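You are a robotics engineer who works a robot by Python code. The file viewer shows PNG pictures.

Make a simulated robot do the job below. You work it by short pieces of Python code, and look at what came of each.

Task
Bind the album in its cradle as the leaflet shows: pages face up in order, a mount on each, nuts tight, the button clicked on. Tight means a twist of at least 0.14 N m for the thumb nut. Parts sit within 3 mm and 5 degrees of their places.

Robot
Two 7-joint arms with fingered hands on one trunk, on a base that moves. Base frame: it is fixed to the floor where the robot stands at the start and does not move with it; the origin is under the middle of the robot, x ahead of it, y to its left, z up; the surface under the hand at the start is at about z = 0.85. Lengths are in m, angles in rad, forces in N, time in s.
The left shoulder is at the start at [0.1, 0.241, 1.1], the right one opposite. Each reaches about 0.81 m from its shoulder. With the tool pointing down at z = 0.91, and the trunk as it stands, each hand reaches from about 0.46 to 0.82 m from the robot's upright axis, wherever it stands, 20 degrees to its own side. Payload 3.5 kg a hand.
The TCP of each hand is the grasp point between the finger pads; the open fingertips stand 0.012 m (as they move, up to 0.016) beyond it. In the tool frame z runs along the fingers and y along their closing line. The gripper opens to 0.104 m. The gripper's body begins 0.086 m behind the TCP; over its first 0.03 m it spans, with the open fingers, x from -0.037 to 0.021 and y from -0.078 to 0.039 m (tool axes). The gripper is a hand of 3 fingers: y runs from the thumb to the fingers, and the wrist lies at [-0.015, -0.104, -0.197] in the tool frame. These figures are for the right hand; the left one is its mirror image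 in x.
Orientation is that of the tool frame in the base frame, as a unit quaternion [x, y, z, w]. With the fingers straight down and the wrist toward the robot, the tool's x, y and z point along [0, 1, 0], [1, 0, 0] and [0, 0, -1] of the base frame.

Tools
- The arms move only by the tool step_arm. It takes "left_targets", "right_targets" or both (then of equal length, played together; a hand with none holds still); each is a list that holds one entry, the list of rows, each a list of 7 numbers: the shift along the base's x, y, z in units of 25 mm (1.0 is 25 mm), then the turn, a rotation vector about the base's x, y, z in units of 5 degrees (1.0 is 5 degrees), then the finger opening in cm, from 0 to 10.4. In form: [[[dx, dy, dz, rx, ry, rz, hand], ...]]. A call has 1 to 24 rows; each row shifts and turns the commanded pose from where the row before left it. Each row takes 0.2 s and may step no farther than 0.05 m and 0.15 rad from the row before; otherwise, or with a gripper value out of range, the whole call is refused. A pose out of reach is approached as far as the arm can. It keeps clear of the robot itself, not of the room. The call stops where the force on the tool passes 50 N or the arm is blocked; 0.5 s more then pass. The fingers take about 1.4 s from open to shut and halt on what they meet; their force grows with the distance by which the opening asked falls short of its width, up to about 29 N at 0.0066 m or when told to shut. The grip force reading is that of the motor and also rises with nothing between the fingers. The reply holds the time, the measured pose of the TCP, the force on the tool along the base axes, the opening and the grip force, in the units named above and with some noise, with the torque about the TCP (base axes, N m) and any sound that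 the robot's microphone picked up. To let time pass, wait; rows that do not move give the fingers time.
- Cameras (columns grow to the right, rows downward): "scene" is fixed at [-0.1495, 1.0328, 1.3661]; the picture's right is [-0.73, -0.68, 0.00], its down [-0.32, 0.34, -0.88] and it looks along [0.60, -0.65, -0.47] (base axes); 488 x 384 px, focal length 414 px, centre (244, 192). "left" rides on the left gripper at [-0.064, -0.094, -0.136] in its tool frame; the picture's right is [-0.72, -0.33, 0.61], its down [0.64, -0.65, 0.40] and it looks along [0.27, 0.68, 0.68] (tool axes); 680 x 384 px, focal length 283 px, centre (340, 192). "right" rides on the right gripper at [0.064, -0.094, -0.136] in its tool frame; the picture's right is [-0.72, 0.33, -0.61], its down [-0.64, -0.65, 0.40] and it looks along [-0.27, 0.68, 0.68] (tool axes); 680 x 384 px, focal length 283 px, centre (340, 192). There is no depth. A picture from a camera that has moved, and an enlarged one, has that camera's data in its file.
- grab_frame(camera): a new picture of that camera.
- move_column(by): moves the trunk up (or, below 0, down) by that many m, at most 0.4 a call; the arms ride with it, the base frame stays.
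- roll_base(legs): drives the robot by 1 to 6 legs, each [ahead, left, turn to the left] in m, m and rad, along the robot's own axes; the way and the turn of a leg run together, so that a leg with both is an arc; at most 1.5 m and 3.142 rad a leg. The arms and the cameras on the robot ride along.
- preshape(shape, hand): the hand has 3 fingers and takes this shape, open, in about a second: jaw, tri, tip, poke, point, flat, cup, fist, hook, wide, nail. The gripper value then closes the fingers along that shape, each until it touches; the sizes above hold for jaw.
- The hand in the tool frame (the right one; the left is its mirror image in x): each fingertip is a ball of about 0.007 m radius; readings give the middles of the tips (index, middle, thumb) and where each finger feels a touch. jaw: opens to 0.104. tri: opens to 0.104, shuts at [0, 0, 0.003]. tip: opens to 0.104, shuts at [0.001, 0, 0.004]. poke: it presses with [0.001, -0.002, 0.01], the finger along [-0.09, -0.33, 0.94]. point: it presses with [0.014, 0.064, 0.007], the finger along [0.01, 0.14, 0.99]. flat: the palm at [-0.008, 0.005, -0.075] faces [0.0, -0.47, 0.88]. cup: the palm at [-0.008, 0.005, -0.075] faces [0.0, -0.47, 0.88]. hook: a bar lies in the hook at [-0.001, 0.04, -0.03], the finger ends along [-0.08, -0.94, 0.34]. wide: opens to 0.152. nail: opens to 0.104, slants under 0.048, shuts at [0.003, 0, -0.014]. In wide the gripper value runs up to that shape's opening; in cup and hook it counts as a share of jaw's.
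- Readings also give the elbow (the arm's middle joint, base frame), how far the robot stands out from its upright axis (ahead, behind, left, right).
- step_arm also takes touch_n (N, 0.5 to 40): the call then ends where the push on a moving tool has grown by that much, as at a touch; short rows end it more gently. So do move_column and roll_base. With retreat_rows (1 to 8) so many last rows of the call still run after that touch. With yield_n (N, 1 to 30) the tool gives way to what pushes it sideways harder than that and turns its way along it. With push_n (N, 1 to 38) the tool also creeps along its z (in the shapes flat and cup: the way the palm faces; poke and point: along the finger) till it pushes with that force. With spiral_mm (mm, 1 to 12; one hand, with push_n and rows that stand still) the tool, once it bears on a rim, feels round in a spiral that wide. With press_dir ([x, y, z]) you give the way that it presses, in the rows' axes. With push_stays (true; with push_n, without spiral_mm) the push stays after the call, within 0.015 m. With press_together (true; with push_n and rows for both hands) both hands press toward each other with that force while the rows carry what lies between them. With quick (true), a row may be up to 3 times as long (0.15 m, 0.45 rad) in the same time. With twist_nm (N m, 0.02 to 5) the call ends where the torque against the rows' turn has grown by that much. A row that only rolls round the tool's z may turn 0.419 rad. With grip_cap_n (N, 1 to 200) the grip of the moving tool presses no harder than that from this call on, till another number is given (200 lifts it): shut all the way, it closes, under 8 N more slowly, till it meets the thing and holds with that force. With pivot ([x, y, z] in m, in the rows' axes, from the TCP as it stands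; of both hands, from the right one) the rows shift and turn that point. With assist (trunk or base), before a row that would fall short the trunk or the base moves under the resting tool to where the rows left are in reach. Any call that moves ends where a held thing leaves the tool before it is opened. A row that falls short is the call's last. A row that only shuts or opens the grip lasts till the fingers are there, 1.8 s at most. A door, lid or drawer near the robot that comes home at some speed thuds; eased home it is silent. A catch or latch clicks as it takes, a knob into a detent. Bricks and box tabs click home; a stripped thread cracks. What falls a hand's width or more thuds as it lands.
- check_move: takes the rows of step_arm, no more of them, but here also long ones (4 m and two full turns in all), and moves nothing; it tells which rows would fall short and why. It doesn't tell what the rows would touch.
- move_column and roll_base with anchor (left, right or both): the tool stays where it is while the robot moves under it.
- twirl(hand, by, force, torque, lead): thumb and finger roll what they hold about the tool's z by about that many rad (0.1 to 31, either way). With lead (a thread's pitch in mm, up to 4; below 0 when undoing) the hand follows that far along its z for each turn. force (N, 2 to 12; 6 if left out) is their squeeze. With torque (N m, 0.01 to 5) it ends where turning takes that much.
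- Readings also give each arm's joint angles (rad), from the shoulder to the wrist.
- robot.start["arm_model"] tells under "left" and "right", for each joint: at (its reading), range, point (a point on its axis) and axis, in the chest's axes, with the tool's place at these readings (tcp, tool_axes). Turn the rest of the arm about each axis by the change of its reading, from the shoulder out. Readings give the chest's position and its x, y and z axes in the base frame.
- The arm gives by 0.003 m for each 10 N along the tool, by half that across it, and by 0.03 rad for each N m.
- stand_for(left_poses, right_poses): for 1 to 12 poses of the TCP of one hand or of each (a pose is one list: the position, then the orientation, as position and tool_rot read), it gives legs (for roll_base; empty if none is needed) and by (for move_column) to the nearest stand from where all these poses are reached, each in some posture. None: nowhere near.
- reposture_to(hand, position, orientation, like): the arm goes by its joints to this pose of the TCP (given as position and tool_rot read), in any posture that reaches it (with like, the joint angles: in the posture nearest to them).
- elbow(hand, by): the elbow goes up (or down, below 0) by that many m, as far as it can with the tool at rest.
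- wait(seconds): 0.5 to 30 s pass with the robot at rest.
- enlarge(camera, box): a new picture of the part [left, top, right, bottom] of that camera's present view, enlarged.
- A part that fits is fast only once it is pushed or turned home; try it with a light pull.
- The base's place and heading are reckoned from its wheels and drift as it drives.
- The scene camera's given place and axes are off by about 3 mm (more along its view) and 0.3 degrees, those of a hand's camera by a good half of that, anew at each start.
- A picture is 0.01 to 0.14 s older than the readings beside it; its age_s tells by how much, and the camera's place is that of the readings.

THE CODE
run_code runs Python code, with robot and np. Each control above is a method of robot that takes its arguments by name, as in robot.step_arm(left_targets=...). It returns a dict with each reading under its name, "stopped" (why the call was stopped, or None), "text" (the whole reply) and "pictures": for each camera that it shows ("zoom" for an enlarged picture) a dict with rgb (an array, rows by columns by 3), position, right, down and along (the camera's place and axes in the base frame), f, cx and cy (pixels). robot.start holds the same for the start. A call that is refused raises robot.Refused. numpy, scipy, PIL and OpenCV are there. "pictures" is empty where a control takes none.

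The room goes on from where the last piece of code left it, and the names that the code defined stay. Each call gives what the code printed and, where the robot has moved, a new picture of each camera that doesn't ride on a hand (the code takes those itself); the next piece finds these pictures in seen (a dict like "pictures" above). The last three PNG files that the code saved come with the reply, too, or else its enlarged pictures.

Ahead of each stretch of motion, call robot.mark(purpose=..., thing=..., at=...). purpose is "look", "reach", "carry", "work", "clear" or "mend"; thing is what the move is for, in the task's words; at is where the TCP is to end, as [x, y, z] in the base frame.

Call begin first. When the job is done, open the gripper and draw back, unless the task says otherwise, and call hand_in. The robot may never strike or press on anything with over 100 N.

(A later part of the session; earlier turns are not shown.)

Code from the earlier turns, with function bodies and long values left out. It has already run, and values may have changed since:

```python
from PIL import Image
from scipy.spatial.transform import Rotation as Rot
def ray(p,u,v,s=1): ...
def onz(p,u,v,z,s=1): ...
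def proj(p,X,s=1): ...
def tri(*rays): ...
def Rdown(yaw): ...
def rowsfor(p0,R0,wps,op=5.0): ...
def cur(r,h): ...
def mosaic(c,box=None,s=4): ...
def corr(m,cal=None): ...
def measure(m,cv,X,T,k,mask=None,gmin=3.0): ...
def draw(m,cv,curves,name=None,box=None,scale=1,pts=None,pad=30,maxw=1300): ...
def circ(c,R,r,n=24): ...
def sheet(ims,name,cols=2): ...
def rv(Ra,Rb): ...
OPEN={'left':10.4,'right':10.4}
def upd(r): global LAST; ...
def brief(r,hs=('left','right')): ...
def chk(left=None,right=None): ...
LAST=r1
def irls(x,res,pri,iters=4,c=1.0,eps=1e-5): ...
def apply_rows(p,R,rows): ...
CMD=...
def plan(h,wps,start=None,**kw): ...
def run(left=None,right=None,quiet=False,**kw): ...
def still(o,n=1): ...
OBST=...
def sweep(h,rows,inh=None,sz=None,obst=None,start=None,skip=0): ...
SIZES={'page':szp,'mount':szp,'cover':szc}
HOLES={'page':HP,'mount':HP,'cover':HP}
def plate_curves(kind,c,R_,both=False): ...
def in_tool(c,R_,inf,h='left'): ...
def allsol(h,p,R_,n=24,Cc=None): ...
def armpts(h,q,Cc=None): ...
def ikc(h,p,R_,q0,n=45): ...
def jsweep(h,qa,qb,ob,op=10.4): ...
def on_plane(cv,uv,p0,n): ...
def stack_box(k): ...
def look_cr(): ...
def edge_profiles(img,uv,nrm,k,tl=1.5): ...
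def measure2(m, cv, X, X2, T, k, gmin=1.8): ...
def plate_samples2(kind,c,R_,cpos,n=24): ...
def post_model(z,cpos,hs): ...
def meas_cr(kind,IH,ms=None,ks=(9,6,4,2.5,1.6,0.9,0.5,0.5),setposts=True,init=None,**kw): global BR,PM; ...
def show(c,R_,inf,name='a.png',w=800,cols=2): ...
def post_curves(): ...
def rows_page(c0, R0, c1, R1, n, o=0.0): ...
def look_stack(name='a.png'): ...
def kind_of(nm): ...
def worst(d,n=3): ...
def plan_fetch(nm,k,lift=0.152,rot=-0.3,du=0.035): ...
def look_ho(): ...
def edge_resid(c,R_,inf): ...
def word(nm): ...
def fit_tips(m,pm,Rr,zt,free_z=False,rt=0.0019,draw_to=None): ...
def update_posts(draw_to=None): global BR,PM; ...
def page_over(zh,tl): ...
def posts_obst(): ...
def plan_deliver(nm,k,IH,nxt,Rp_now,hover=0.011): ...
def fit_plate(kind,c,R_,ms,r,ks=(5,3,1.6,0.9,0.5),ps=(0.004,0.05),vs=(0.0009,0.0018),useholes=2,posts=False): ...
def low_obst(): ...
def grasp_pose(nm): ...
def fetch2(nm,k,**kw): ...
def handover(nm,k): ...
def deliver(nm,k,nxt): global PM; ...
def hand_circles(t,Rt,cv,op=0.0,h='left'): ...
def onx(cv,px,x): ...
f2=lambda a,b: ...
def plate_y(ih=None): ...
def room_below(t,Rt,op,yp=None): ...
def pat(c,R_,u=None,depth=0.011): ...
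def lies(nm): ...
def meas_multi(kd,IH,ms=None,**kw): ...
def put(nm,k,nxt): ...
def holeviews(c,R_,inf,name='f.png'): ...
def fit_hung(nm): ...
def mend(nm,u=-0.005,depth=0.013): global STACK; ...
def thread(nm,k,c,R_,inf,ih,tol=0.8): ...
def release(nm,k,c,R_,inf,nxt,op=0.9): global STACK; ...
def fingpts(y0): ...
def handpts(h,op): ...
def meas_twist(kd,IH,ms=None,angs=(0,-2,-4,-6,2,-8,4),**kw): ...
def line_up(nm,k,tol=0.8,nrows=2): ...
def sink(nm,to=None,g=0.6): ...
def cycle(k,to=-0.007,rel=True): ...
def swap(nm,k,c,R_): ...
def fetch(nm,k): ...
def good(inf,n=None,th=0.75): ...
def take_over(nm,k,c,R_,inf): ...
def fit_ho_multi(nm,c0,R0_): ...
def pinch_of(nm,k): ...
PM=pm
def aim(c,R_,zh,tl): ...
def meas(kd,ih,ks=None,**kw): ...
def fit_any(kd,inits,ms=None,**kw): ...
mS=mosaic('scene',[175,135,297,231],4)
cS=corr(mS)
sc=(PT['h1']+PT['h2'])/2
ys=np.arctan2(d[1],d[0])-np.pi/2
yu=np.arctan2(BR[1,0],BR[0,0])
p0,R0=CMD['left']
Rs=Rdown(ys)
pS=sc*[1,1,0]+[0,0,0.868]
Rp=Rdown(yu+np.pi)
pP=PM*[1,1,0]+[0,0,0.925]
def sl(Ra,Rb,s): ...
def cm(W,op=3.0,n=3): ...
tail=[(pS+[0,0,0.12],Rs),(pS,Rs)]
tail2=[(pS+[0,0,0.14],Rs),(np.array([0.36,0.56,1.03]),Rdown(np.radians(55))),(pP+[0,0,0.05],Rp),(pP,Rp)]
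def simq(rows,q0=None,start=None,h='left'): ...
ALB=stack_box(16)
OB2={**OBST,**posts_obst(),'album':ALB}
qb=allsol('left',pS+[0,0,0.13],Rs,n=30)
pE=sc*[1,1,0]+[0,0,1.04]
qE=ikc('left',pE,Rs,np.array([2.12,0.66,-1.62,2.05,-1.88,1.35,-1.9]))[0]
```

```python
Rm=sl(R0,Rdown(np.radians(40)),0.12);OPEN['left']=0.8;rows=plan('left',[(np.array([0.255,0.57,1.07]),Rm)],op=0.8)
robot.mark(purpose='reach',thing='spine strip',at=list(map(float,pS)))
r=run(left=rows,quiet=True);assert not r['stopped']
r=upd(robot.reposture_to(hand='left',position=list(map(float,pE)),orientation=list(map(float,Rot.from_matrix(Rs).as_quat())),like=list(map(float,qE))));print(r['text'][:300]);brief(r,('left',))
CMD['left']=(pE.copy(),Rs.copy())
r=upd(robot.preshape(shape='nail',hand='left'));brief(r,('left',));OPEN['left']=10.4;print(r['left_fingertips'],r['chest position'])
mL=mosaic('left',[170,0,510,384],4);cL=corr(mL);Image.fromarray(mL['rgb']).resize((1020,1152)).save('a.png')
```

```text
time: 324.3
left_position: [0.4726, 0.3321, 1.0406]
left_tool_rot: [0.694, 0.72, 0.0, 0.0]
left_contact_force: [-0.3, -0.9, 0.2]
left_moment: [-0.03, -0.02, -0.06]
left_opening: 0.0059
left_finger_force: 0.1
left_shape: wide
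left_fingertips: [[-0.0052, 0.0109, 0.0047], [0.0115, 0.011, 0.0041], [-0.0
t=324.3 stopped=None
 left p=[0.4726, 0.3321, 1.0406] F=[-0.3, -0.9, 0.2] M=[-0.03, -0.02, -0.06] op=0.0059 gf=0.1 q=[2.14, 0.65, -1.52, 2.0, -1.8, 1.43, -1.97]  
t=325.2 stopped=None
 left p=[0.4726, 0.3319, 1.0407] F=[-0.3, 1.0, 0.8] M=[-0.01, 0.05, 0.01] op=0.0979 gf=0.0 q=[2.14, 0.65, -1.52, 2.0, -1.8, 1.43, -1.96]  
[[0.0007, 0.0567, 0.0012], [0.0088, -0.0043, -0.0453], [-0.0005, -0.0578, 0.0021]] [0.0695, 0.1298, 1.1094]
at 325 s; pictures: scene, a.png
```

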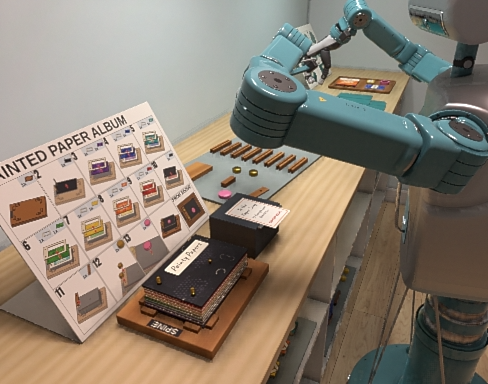

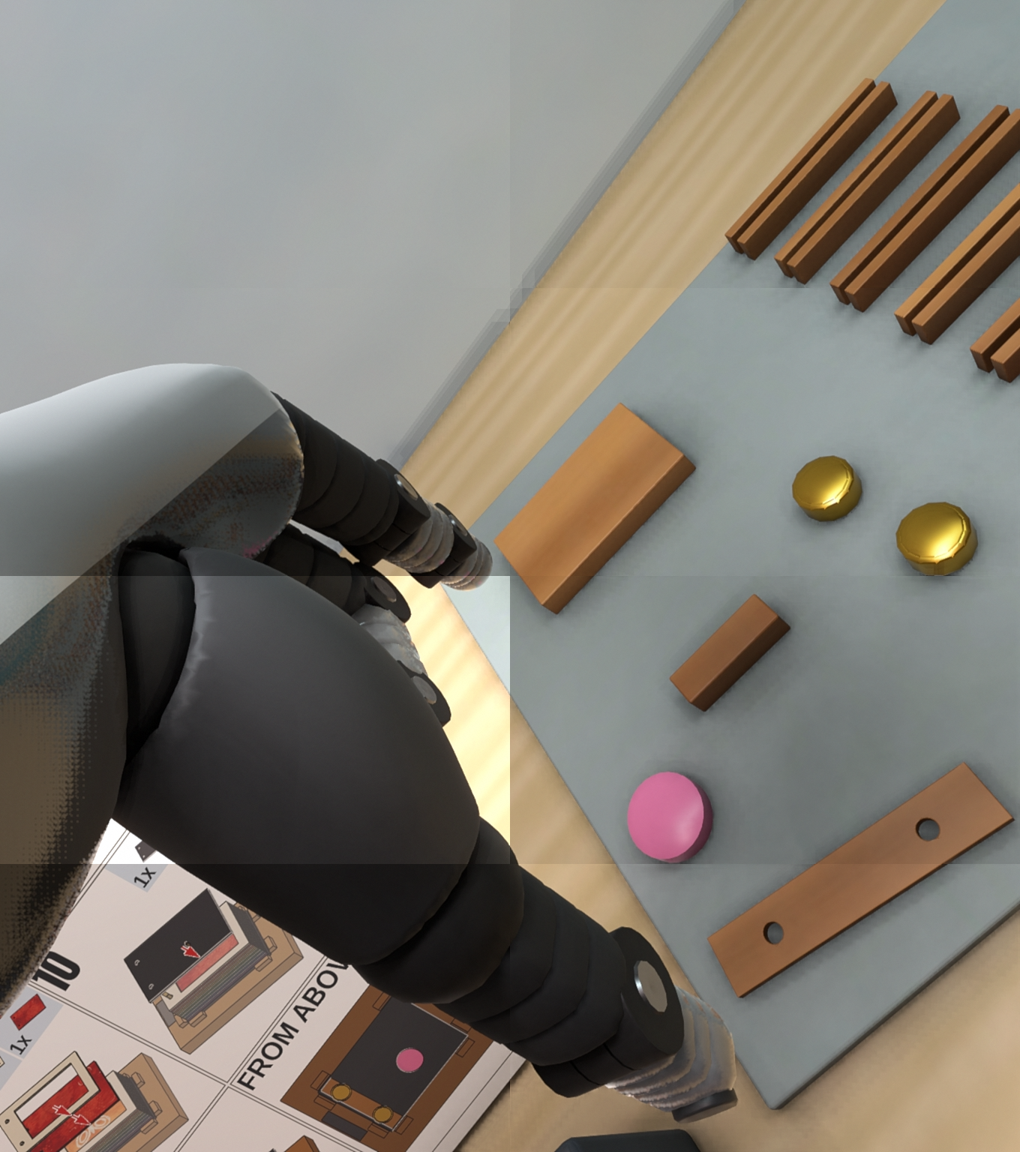

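```python
mL=mosaic('left',[340,96,680,384],4);cL=corr(mL)
o=np.array([ (170-340)*4,(0-96)*4]);px=lambda a,b:np.array([a,b])*4/3+o
zt=0.8622
for n,a in(('c1',(708,939)),('c2',(741,994)),('c3',(1013,818)),('c4',(963,763)),('h1',(773,933)),('h2',(928,829))):
    print(n,np.round(onz(cL,*px(*a),zt),4))
print('tri h2',tri(ray(cL,*px(928,829)),ray(cS,1029/3,670/3)))
```

```text
c1 [0.481  0.3881 0.8622]
c2 [0.4598 0.3857 0.8622]
c3 [0.4642 0.2769 0.8622]
c4 [0.4863 0.2783 0.8622]
h1 [0.4714 0.3649 0.8622]
h2 [0.4743 0.3003 0.8622]
tri h2 (array([0.4741, 0.3002, 0.8626]), [4.6824482735829525e-05, 4.682448273587429e-05])
at 325 s; pictures: 2136_zoom.png, 2137_zoom.png, 2138_zoom.png
```

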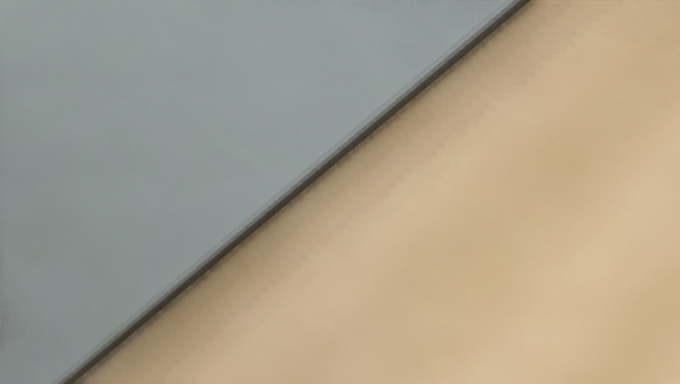

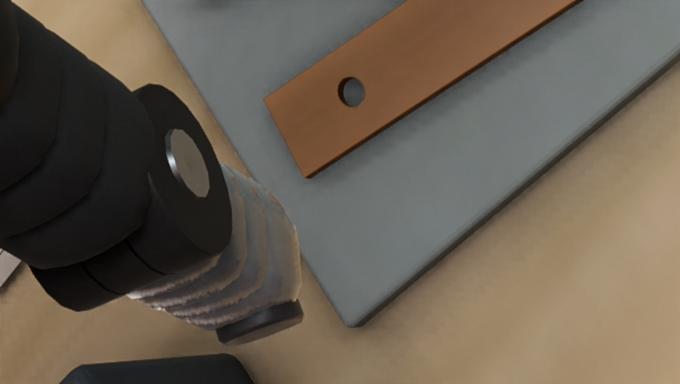

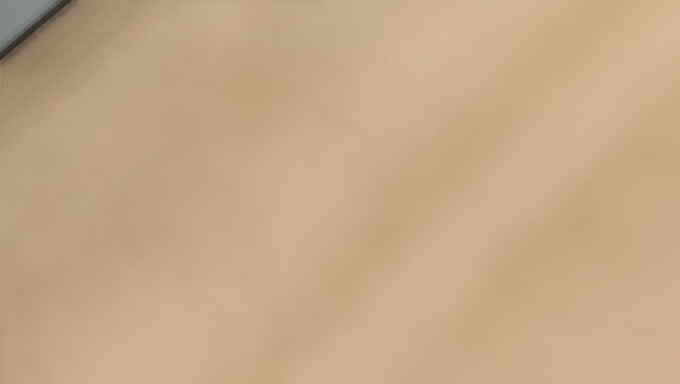

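```python
SIZES['strip']=np.array([0.022,0.11,0.003]);HOLES['strip']=np.array([0,0.032,0.0037])
Rst=Rot.from_euler('z',np.radians(2.5)).as_matrix()
c,R_,inf=fit_plate('strip',np.array([0.4728,0.3326,0.861]),Rst,[mL,mS],LAST,ks=(3,1.6,0.9,0.5),ps=(0.003,0.01));print(np.round(c,4),np.degrees(Rot.from_matrix(R_).as_rotvec()),inf['stats'],inf['dv'])
STRIP=(c,R_);show(c,R_,inf,'a.png',w=700);cvs=inf['cvs'];ZM=c[2]-0.0015
def cyl_model(p,Rc,r,h,cpos,hb=0.0,top=True):
    # p: centre of the bottom face
    n=Rc[:,2];v=cpos-p;v-=n*(v@n);D=np.linalg.norm(v);v/=D;s=np.cross(n,v);a0=np.arccos(min(1,r/D));X=[];T=[];lab=[]
    for a in np.linspace(-a0+0.15,a0-0.15,17): X.append(p+r*(v*np.cos(a)+s*np.sin(a)));T.append(-v*np.sin(a)+s*np.cos(a));lab.append(0)
    for sg in(-1,1):
        for z in np.linspace(0.2,0.8,6): X.append(p+r*(v*np.cos(a0)+sg*s*np.sin(a0))+n*z*h);T.append(n);lab.append(1)
    if top:
        for a in np.linspace(a0+0.2,2*np.pi-a0-0.2,17): X.append(p+n*h+r*(v*np.cos(a)+s*np.sin(a)));T.append(-v*np.sin(a)+s*np.cos(a));lab.append(2)
    return np.array(X),np.array(T),np.array(lab)
def fit_cyl(p,r,h,ms,cvs,Rc=np.eye(3),sig=(0.004,0.004,0.0005,0.002,0.002),ks=(3,2,1.2,0.7,0.5),vis=None,rot=1e-6):
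    y=np.zeros(7);sg=np.r_[sig,rot,rot]
    def mod(y,cv): return cyl_model(p+y[:3],Rot.from_rotvec([y[5],y[6],0]).as_matrix()@Rc,r+y[3],h+y[4],cv['position'])
    for k in ks:
        D=[]
        for m,cv in zip(ms,cvs):
            X,T,lab=mod(y,cv);pxmm=cv['f']/((p-cv['position'])@cv['along'])/1000;uv,nr,ok=measure(m,cv,X,T,max(k*pxmm,2.0))
            if vis: ok&=vis(m,cv,X,lab)
            D.append((uv,nr,ok,max(1.0,k*pxmm/4)))
        res=lambda y:np.concatenate([(((proj(cv,mod(y,cv)[0])-d[0])*d[1]).sum(1)/d[3])[d[2]] for cv,d in zip(cvs,D)])
        y,rr,cov=irls(y,res,lambda y:y/sg,iters=2,eps=1e-7)
    ims=[]
    for m,cv,d in zip(ms,cvs,D):
        X,T,lab=mod(y,cv);Rr=Rot.from_rotvec([y[5],y[6],0]).as_matrix()@Rc
        im=draw(m,cv,[circ(p+y[:3],Rr,r+y[3]),circ(p+y[:3]+Rr[:,2]*(h+y[4]),Rr,r+y[3])],pts=d[0][d[2]],scale=6,maxw=400,pad=25);ims.append(im)
    return dict(p=p+y[:3],r=r+y[3],h=h+y[4],R=Rr,inl=(len(rr),round(float(np.mean(np.abs(rr)<1)),2)),ims=ims)
PARTS={};ims=[]
for nm,p,r_,h_ in(('nut1',[0.607,0.25],0.013,0.011),('nut2',[0.559,0.232],0.013,0.011),('button',[0.527,0.378],0.018,0.009)):
    f_=fit_cyl(np.r_[p,ZM],r_,h_,[mL,mS],cvs);PARTS[nm]=f_;ims+=f_['ims'];print(nm,np.round(f_['p'],4),round(f_['r'],4),round(f_['h'],4),f_['inl'])
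sheet(ims,'b.png',cols=4)
```

```text
[0.4718 0.3318 0.8617] [ 0.6585 -0.3349  2.7518] [(125, 0.38, 1.0), (99, 0.32, 0.74)] [[-0.39 -0.42 -0.22 -0.24  0.86 -0.13]
 [ 0.    0.    0.   -0.   -0.    0.  ]]
nut1 [0.6063 0.2516 0.8599] 0.0127 0.0106 (91, 0.99)
nut2 [0.5576 0.2347 0.8597] 0.0127 0.0105 (90, 0.94)
button [0.5269 0.3795 0.8598] 0.017 0.0082 (92, 0.95)
at 325 s; pictures: a.png, b.png
```

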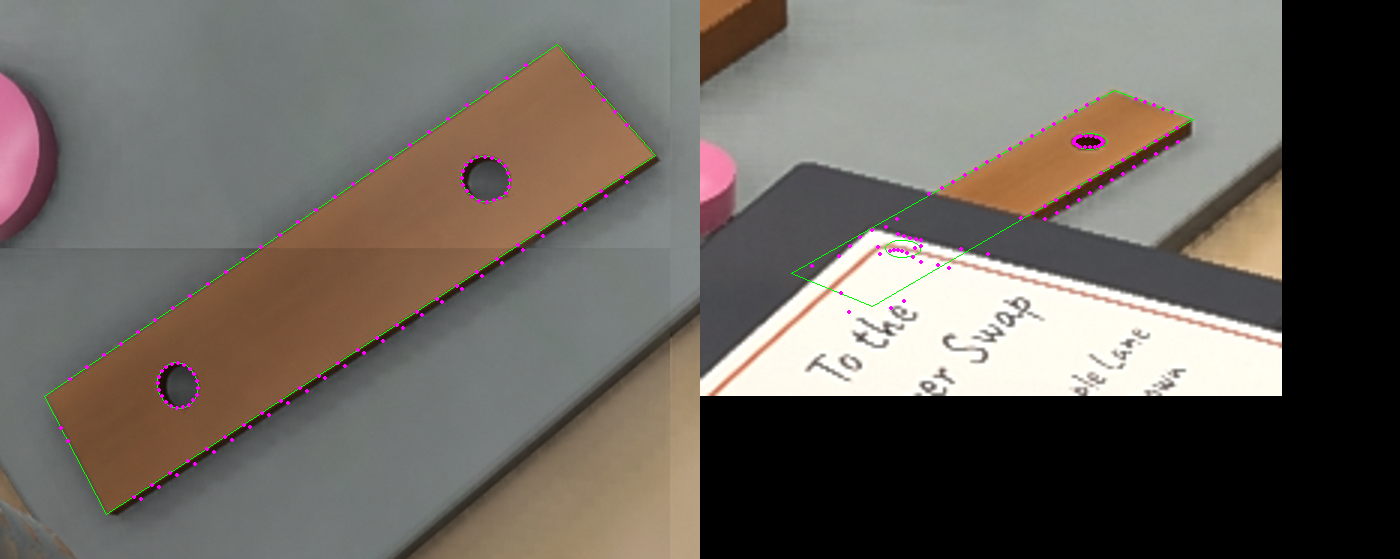

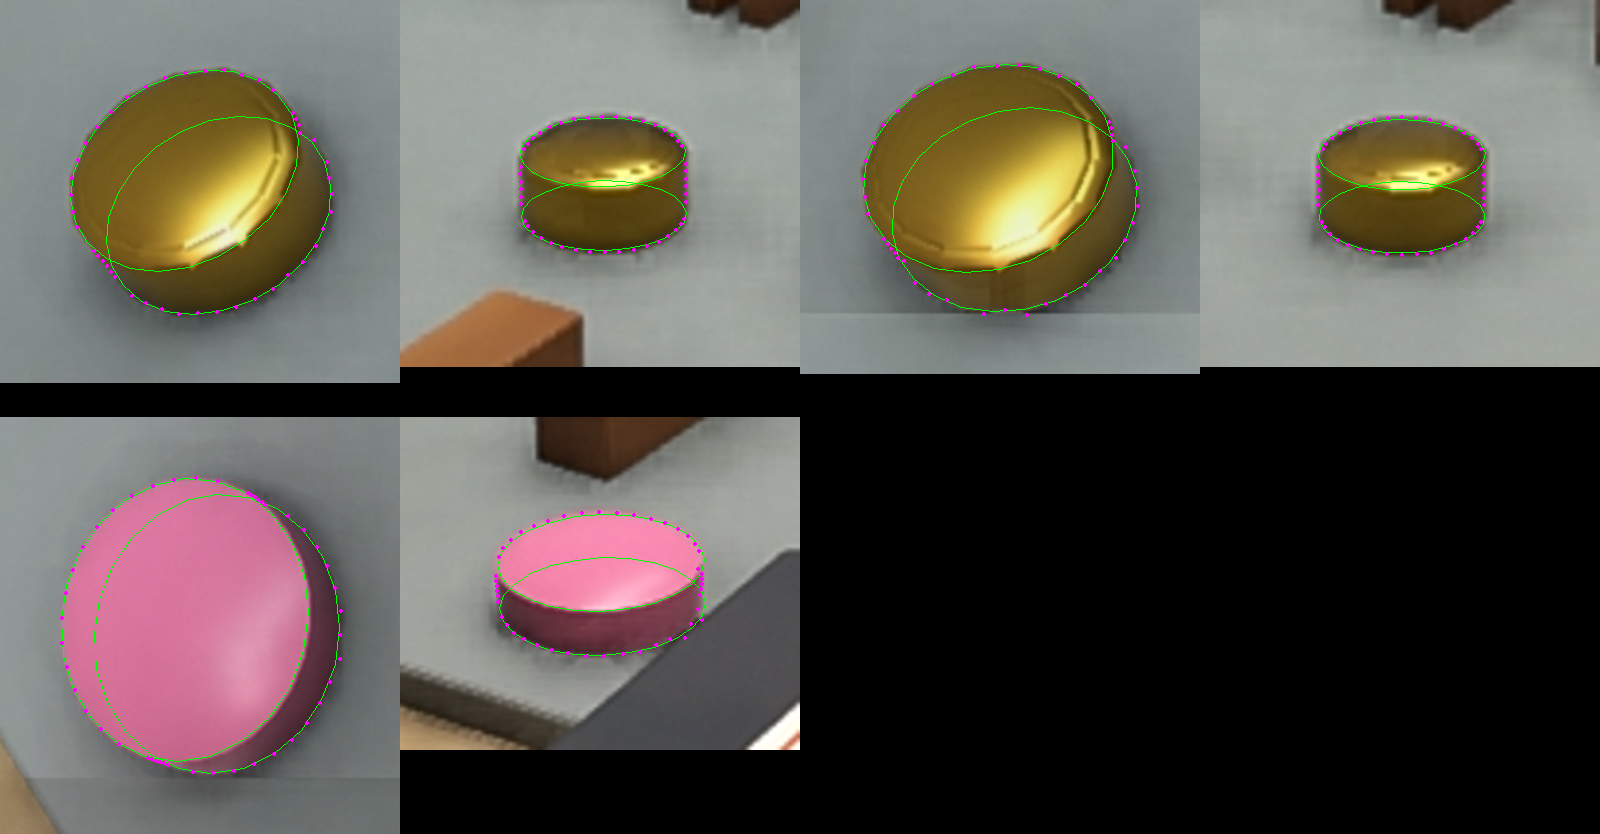

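```python
sc=STRIP[0];ys=np.radians(2.7);Rs=Rdown(ys);ZM=0.8599
ph=np.r_[sc[:2],ZM+0.028]+Rs@[0.001,0,0]
rows=plan('left',[(ph,Rs)],v=0.03,op=3.2)+still(3.2);print(len(rows),[round(x[6],1) for x in rows],chk(left=rows),worst(sweep('left',rows,obst={k:OBST[k] for k in('box','leaflet')}),2))
r=run(left=rows);print(r['left_fingertips'],r['left_opening'])
def look_mat(): return [mosaic('left',[255,96,510,384],4),mosaic('scene',[175,135,297,231],4)]
ms=look_mat();Image.fromarray(ms[0]['rgb']).resize((1020,864)).save('a.png');Image.fromarray(ms[1]['rgb']).resize((976,768)).save('b.png')
```

```text
8 [3.2, 3.2, 3.2, 3.2, 3.2, 3.2, 3.2, 3.2] (8, 'every row is in reach') [('box', (0.087, 7)), ('leaflet', (0.115, 6))]
  err left [ 0.7 -1.8  0. ] [0.08 0.08 0.05]
t=327.1 stopped=None
 left p=[0.4724, 0.331, 0.8879] F=[0.0, 0.0, -1.6] M=[-0.02, 0.01, 0.02] op=0.0328 gf=0.0 q=[1.88, 0.66, -1.73, 2.11, -2.2, 1.28, -1.76]
   left joints allow a turn about the tool's z of=[0.698, -5.411] 
 left joints allow a turn about the tool's z of: [0.698, -5.411]
[[-0.0019, 0.0229, -0.0135], [0.0088, -0.0039, -0.0471], [-0.0006, -0.0235, -0.0152]] 0.0328
at 327 s; pictures: scene, a.png, b.png
```

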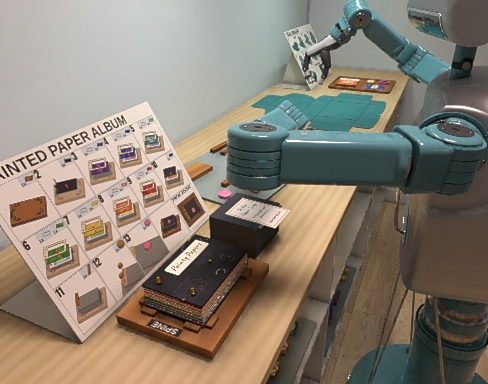

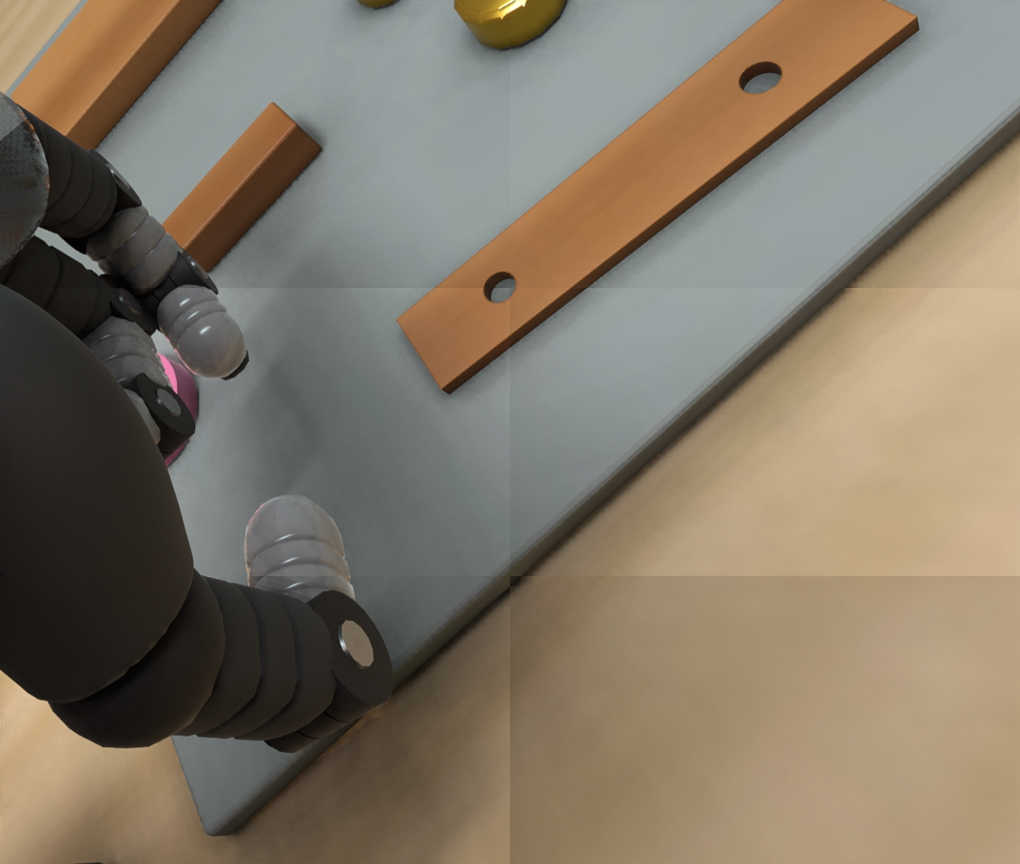

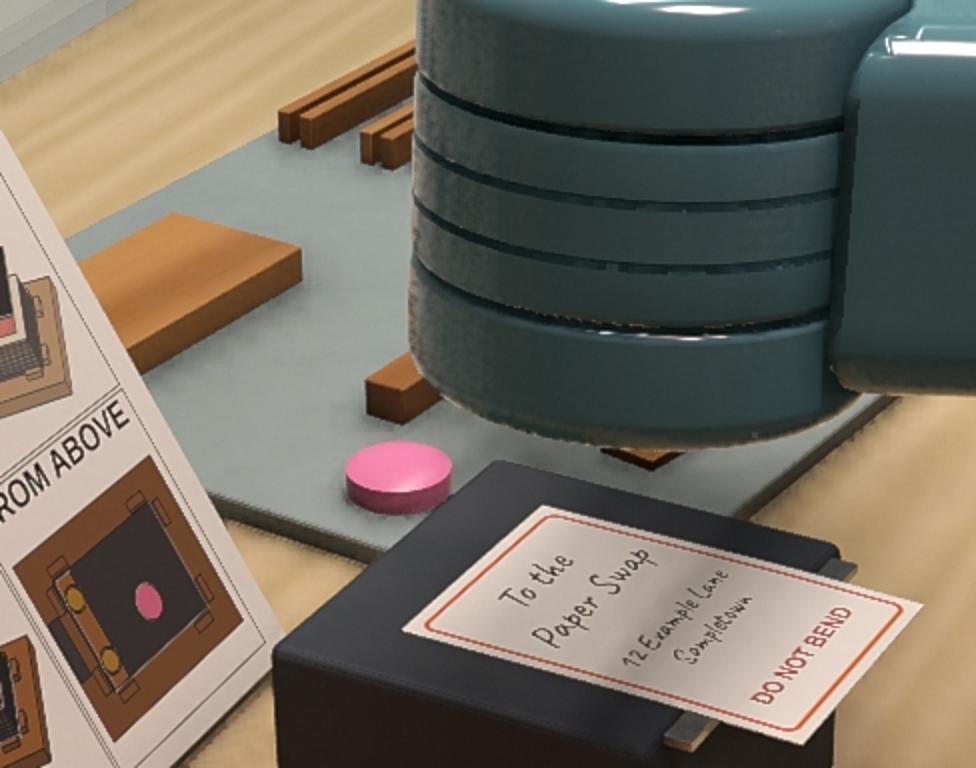

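```python
mL2=mosaic('left',[340,0,680,288],4);cL2=corr(mL2);c2=corr(ms[0])
for n,a in(('c1',(398,321)),('c2',(446,388)),('c3',(917,17)),('h1',(500,287)),('h2',(760,77))):
    print(n,np.round(onz(c2,a[0]*4/3,a[1]*4/3,0.8629),4))
cur_=plate_curves('strip',*STRIP)+[circ(PARTS[k]['p'],np.eye(3),PARTS[k]['r']) for k in PARTS]
z=robot.grab_frame(camera='left')['pictures']['left'];print(z.get('age_s'));z['name']='left'
draw(z,corr(z),cur_,'a.png',box=[170,0,680,384],scale=2.5)
print(LAST['text'][-600:])
```

```text
c1 [0.4993 0.3019 0.8629]
c2 [0.4774 0.3001 0.8629]
c3 [0.4823 0.1906 0.8629]
h1 [0.4898 0.2784 0.8629]
h2 [0.4926 0.214  0.8629]
0.039
 -0.01]
right_opening: 0.019
right_finger_force: 0.1
right_shape: jaw
right_fingertips: [[0.0063, 0.0143, 0.0041], [-0.0103, 0.0161, 0.0045], [0.0005, -0.0172, 0.0031]]
right_joint angles: [1.737, 1.124, -0.915, 1.983, 1.276, -1.723, 0.81]
right_elbow: [0.3613, -0.3185, 1.1109]
left joints allow a turn about the tool's z of: [0.698, -5.411]
trunk travel left (down, up): [-0.2, 0.554]
robot x, y, heading: [-0.0043, 0.1084, 0.245]
stands out: [0.579, 0.24, 0.467, 0.577]
chest position: [0.0713, 0.13, 1.1052]
chest axes: [[0.9458, 0.2373, -0.2218], [-0.2434, 0.9699, 0.0], [0.2152, 0.054, 0.9751]]
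at 327 s; pictures: a.png
```

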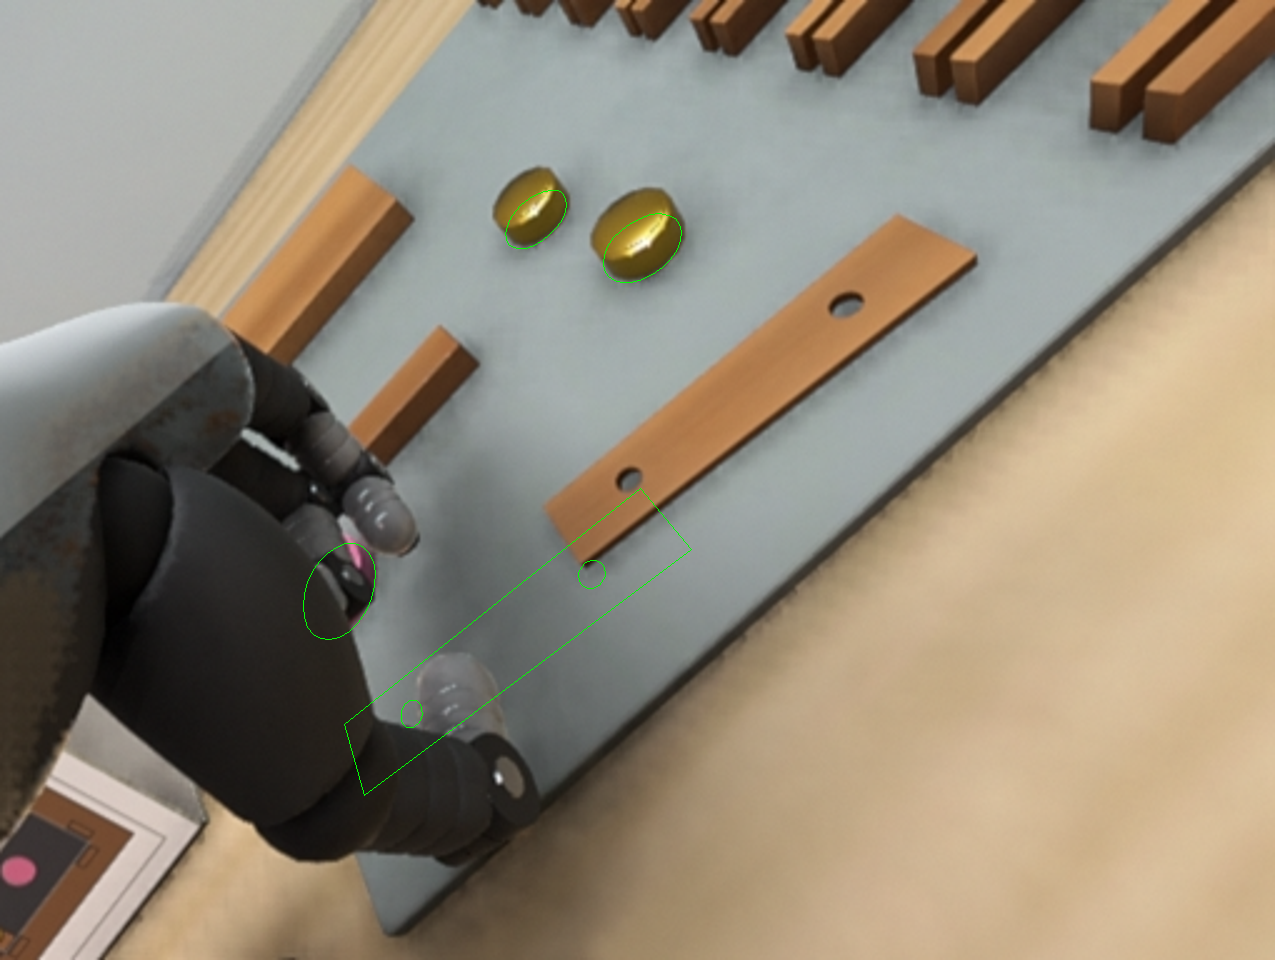

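```python
c,R_,inf=fit_plate('strip',np.array([0.4912,0.2462,0.8614]),Rst,[mL2],LAST,ks=(3,1.6,0.9,0.5),ps=(0.002,0.01))
def flat_pose(c,R_,cv,z):
    o=cv['position'];c2_=o+(c-o)*(z-o[2])/(c[2]-o[2]);return c2_,np.arctan2(R_[1,0],R_[0,0])
sc,ys=flat_pose(c,R_,inf['cvs'][0],ZM+0.0015);print(np.round(c,4),np.round(sc,4),np.degrees(ys),inf['stats'])
Rs=Rdown(ys);ph=np.r_[sc[:2],ZM+0.012]+Rs@[0.001,0,0]
robot.mark(purpose='reach',thing='spine strip',at=list(map(float,np.r_[sc[:2],ZM-0.005])))
rows=plan('left',[(ph,Rs)],v=0.025,op=3.2)+still(3.2);print(len(rows),chk(left=rows))
r=run(left=rows);print(r['left_fingertips'])
mL2=mosaic('left',[255,96,510,384],4)
c,R_,inf=fit_plate('strip',sc,Rot.from_euler('z',ys).as_matrix(),[mL2],LAST,ks=(4,2.5,1.6,0.9,0.5),ps=(0.002,0.01));show(c,R_,inf,'a.png',w=900)
ih=in_tool(c,R_,inf);print(inf['stats'],'strip in tool',np.round(ih[0]*1000,1),np.round(np.degrees(rv(np.array([[0,1,0],[1,0,0],[0,0,-1.]]),ih[1])),1),np.round(c,4))
```

```text
[0.4905 0.2464 0.8624] [0.4912 0.2463 0.8614] 2.3430209629748373 [(83, 0.25, 1.0)]
6 (6, 'every row is in reach')
  err left [ 0.1 -0.3 -1. ] [ 0.08 -0.08  0.33]
t=328.6 stopped=None
 left p=[0.4912, 0.247, 0.8709] F=[-0.4, -0.3, 0.8] M=[-0.02, -0.01, -0.01] op=0.0334 gf=0.2 q=[1.84, 0.37, -1.74, 1.96, -2.24, 1.34, -1.62]
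   left joints allow a turn about the tool's z of=[0.873, -5.236] 
 left joints allow a turn about the tool's z of: [0.873, -5.236]
[[-0.0019, 0.0229, -0.0135], [0.0088, -0.0039, -0.0471], [-0.0006, -0.0235, -0.0152]]
[(54, 0.18, 1.0)] strip in tool [-1.8  1.7  9.4] [-0.5  0.1  0.3] [0.492  0.245  0.8616]
at 329 s; pictures: scene, a.png
```

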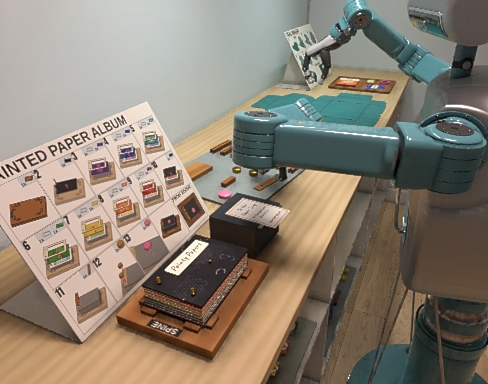

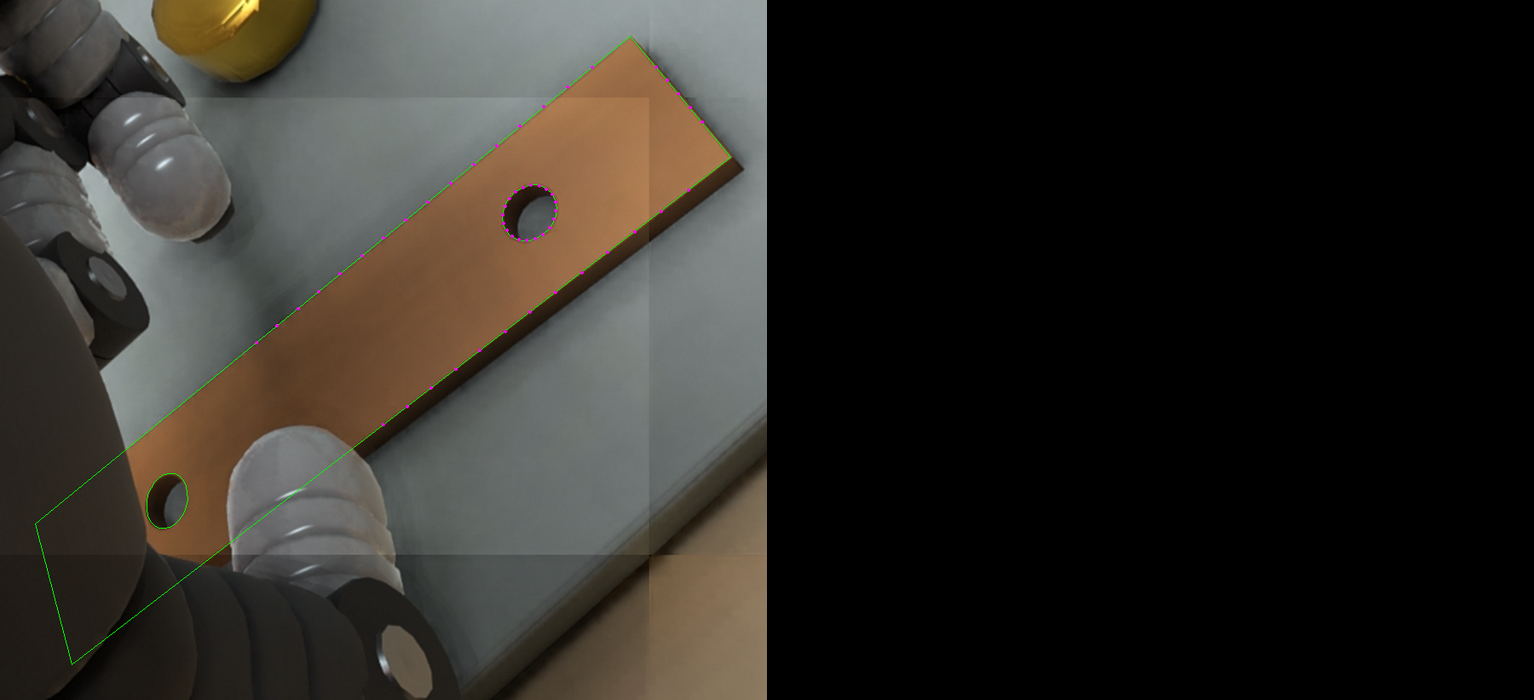

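```python
p0,R0=CMD['left'];d=R0@np.array([-0.0003,0.0018,0.0])
rows=rowsfor(p0,R0,[(p0+d-[0,0,0.008],R0),(p0+d-[0,0,0.013],R0)],3.2)
r=run(left=rows,quiet=True)
r=run(left=still(3.2,3),push_n=3)
print(r['left_fingertips'])
```

```text
(cmd reset) left [-1.0244 -0.7554 -4.6   ] [0.     0.     0.2498]
t=330.3 stopped=None
 left p=[0.4919, 0.2463, 0.8543] F=[-0.4, -0.1, 0.4] M=[0.03, -0.04, 0.03] op=0.0334 gf=0.0 q=[1.81, 0.36, -1.76, 1.94, -2.28, 1.32, -1.61]
   left_mean force=[0.05, -0.09, -0.28]
   left joints allow a turn about the tool's z of=[0.873, -5.236] 
 left joints allow a turn about the tool's z of: [0.873, -5.236]
[[-0.0019, 0.0229, -0.0135], [0.0088, -0.0039, -0.0471], [-0.0006, -0.0235, -0.0152]]
at 330 s; pictures: scene
```

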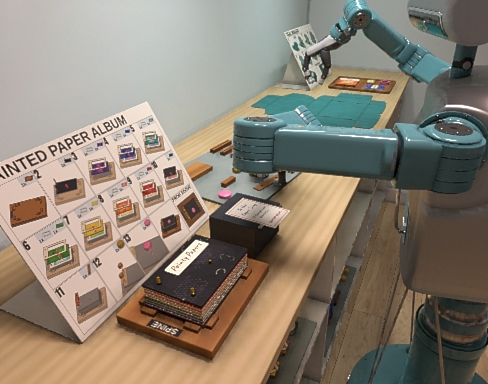

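```python
r=run(left=still(3.2,4),push_n=3);print(r['left_fingertips'],r.get('left_touch'))
```

```text
(cmd reset) left [-0.7  0.1 -1.9] [-0.0792 -0.0828 -0.    ]
t=331.3 stopped=None
 left p=[0.4912, 0.2464, 0.8524] F=[-1.1, 1.8, 4.3] M=[-0.04, 0.0, 0.01] op=0.0334 gf=0.0 q=[1.8, 0.36, -1.76, 1.94, -2.29, 1.31, -1.61]
   left_mean force=[-0.21, 0.25, 1.41]
   left_touch=[[-0.0055, 0.0192, -0.0065], None, [0.0001, -0.025, -0.0069]]
   left joints allow a turn about the tool's z of=[0.873, -5.236] 
 left joints allow a turn about the tool's z of: [0.873, -5.236]
[[-0.0019, 0.0229, -0.0135], [0.0088, -0.0039, -0.0471], [-0.0006, -0.0235, -0.0152]] [[-0.0055, 0.0192, -0.0065], None, [0.0001, -0.025, -0.0069]]
at 331 s; pictures: scene
```

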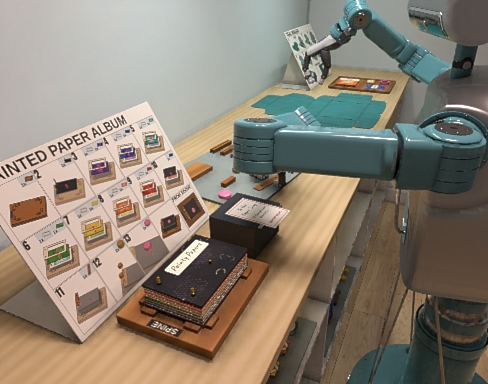

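```python
r=run(left=still(0.0,1),push_n=3,grip_cap_n=5);print(r['left_fingertips'],r.get('left_touch'),r['left_opening'],r['left_finger_force'])
mL2=mosaic('left',[255,96,510,384],4);Image.fromarray(mL2['rgb']).crop((0,100,1000,900)).save('a.png')
```

```text
(cmd reset) left [ 2.4  1.2 -0.1] [ 0.0828 -0.0792  0.0001]
t=332.0 stopped=None
 left p=[0.4936, 0.2476, 0.8523] F=[0.0, 0.8, 3.7] M=[-0.02, 0.03, 0.03] op=0.0224 gf=0.1 q=[1.8, 0.36, -1.76, 1.94, -2.29, 1.31, -1.61]
   left_touch=[[-0.0057, 0.0114, -0.0075], None, [-0.0012, -0.0186, -0.0068]]
   left joints allow a turn about the tool's z of=[0.873, -5.236] 
 left joints allow a turn about the tool's z of: [0.873, -5.236]
[[-0.0027, 0.0159, -0.0137], [0.0088, -0.0039, -0.0471], [-0.0023, -0.0187, -0.0151]] [[-0.0057, 0.0114, -0.0075], None, [-0.0012, -0.0186, -0.0068]] 0.0224 0.1
at 332 s; pictures: scene, a.png
```

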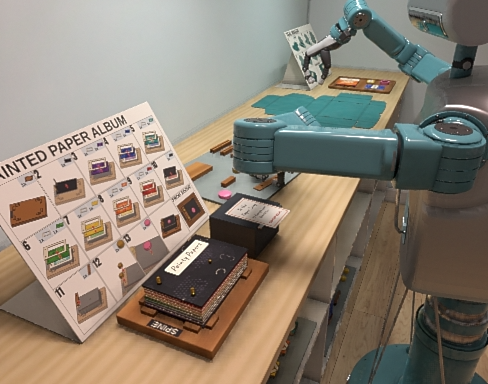

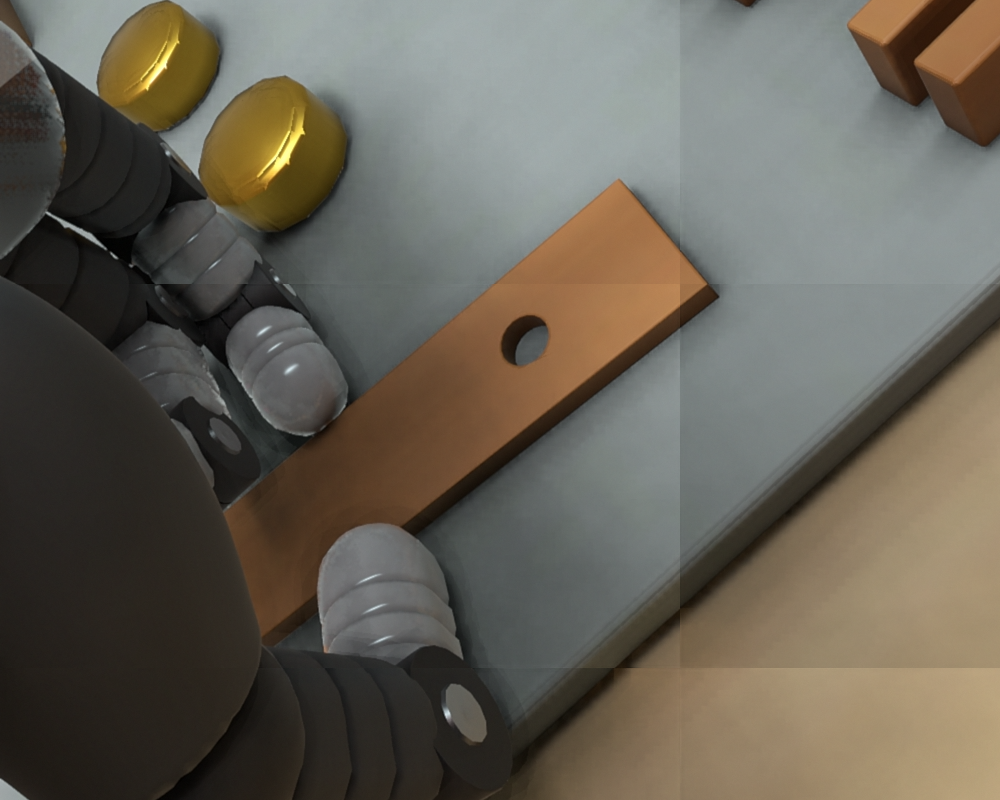

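```python
r=run(left=still(0.0,3),push_n=3,grip_cap_n=5);print(r['left_fingertips'],r.get('left_touch'),r['left_opening'],r['left_finger_force'])
mL2=mosaic('left',[255,96,510,384],4);Image.fromarray(mL2['rgb']).crop((0,100,1000,900)).save('a.png')
```

```text
(cmd reset) left [-1.9  0.4 -0.7] [-0.0828  0.0792 -0.0001]
t=333.1 stopped=None
 left p=[0.4917, 0.248, 0.8516] F=[0.5, -0.3, 3.5] M=[0.01, -0.04, 0.0] op=0.0175 gf=4.7 q=[1.8, 0.36, -1.76, 1.94, -2.29, 1.31, -1.61]
   left_mean force=[0.08, 0.05, 3.11]
   left_touch=[[-0.0013, 0.0106, -0.0089], None, [-0.0011, -0.0117, -0.0093]]
   left joints allow a turn about the tool's z of=[0.873, -5.236] 
 left joints allow a turn about the tool's z of: [0.873, -5.236]
[[-0.0027, 0.015, -0.0144], [0.0093, -0.0031, -0.0541], [-0.0026, -0.017, -0.0148]] [[-0.0013, 0.0106, -0.0089], None, [-0.0011, -0.0117, -0.0093]] 0.0175 4.7
at 333 s; pictures: scene, a.png
```

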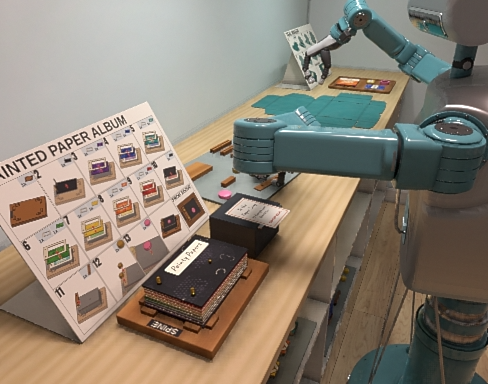

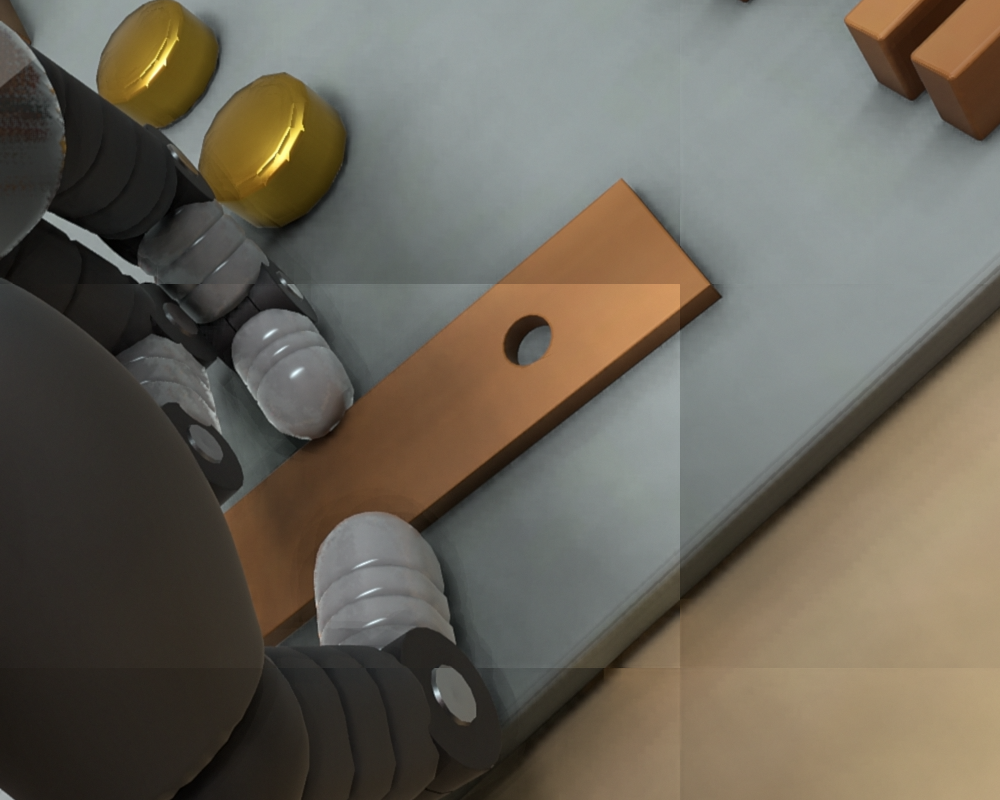

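```python
robot.mark(purpose='carry',thing='spine strip',at=list(map(float,np.r_[PM[:2],0.916])))
r=run(left=[[0,0,0.008/0.025,0,0,0,0.0]]*4);print(r['left_fingertips'],r.get('left_touch'),r['left_opening'],r['left_finger_force'])
RF=np.array([[0,1,0],[1,0,0],[0,0,-1.]])
def fit_held(kd,ih,ms,**kw):
    p_,Rt_=cur(LAST,'left');c,R_,inf=fit_plate(kd,p_+Rt_@ih[0],Rt_@ih[1],ms,LAST,**kw);ih2=in_tool(c,R_,inf)
    print(inf['stats'],'in tool',np.round(ih2[0]*1000,1),np.round(np.degrees(rv(RF,ih2[1])),2));return c,R_,inf,ih2
mL2=mosaic('left',[255,96,510,384],4)
c,R_,inf,ihS=fit_held('strip',(np.array([-0.002,-0.0005,-0.009]),RF),[mL2],ks=(4,2.5,1.6,0.9,0.5));show(c,R_,inf,'a.png',w=900)
```

```text
err left [-0.8 -1.7 -0.5] [ 0.   -0.   -0.32]
t=334.4 stopped=None
 left p=[0.4909, 0.2463, 0.8831] F=[0.4, -0.3, 0.7] M=[0.01, 0.01, 0.01] op=0.0164 gf=5.6 q=[1.86, 0.37, -1.72, 1.96, -2.21, 1.34, -1.65]
   left_touch=[[-0.0001, 0.0101, -0.0086], None, [0.0007, -0.0119, -0.0085]]
   left joints allow a turn about the tool's z of=[0.873, -5.236] 
 left joints allow a turn about the tool's z of: [0.873, -5.236]
[[-0.0027, 0.015, -0.0144], [0.009, -0.002, -0.0571], [-0.0026, -0.017, -0.0148]] [[-0.0001, 0.0101, -0.0086], None, [0.0007, -0.0119, -0.0085]] 0.0164 5.6
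[(44, 0.27, 0.95)] in tool [-3.  -0.9 -8.6] [-2.04  4.22  1.28]
at 334 s; pictures: scene, a.png
```

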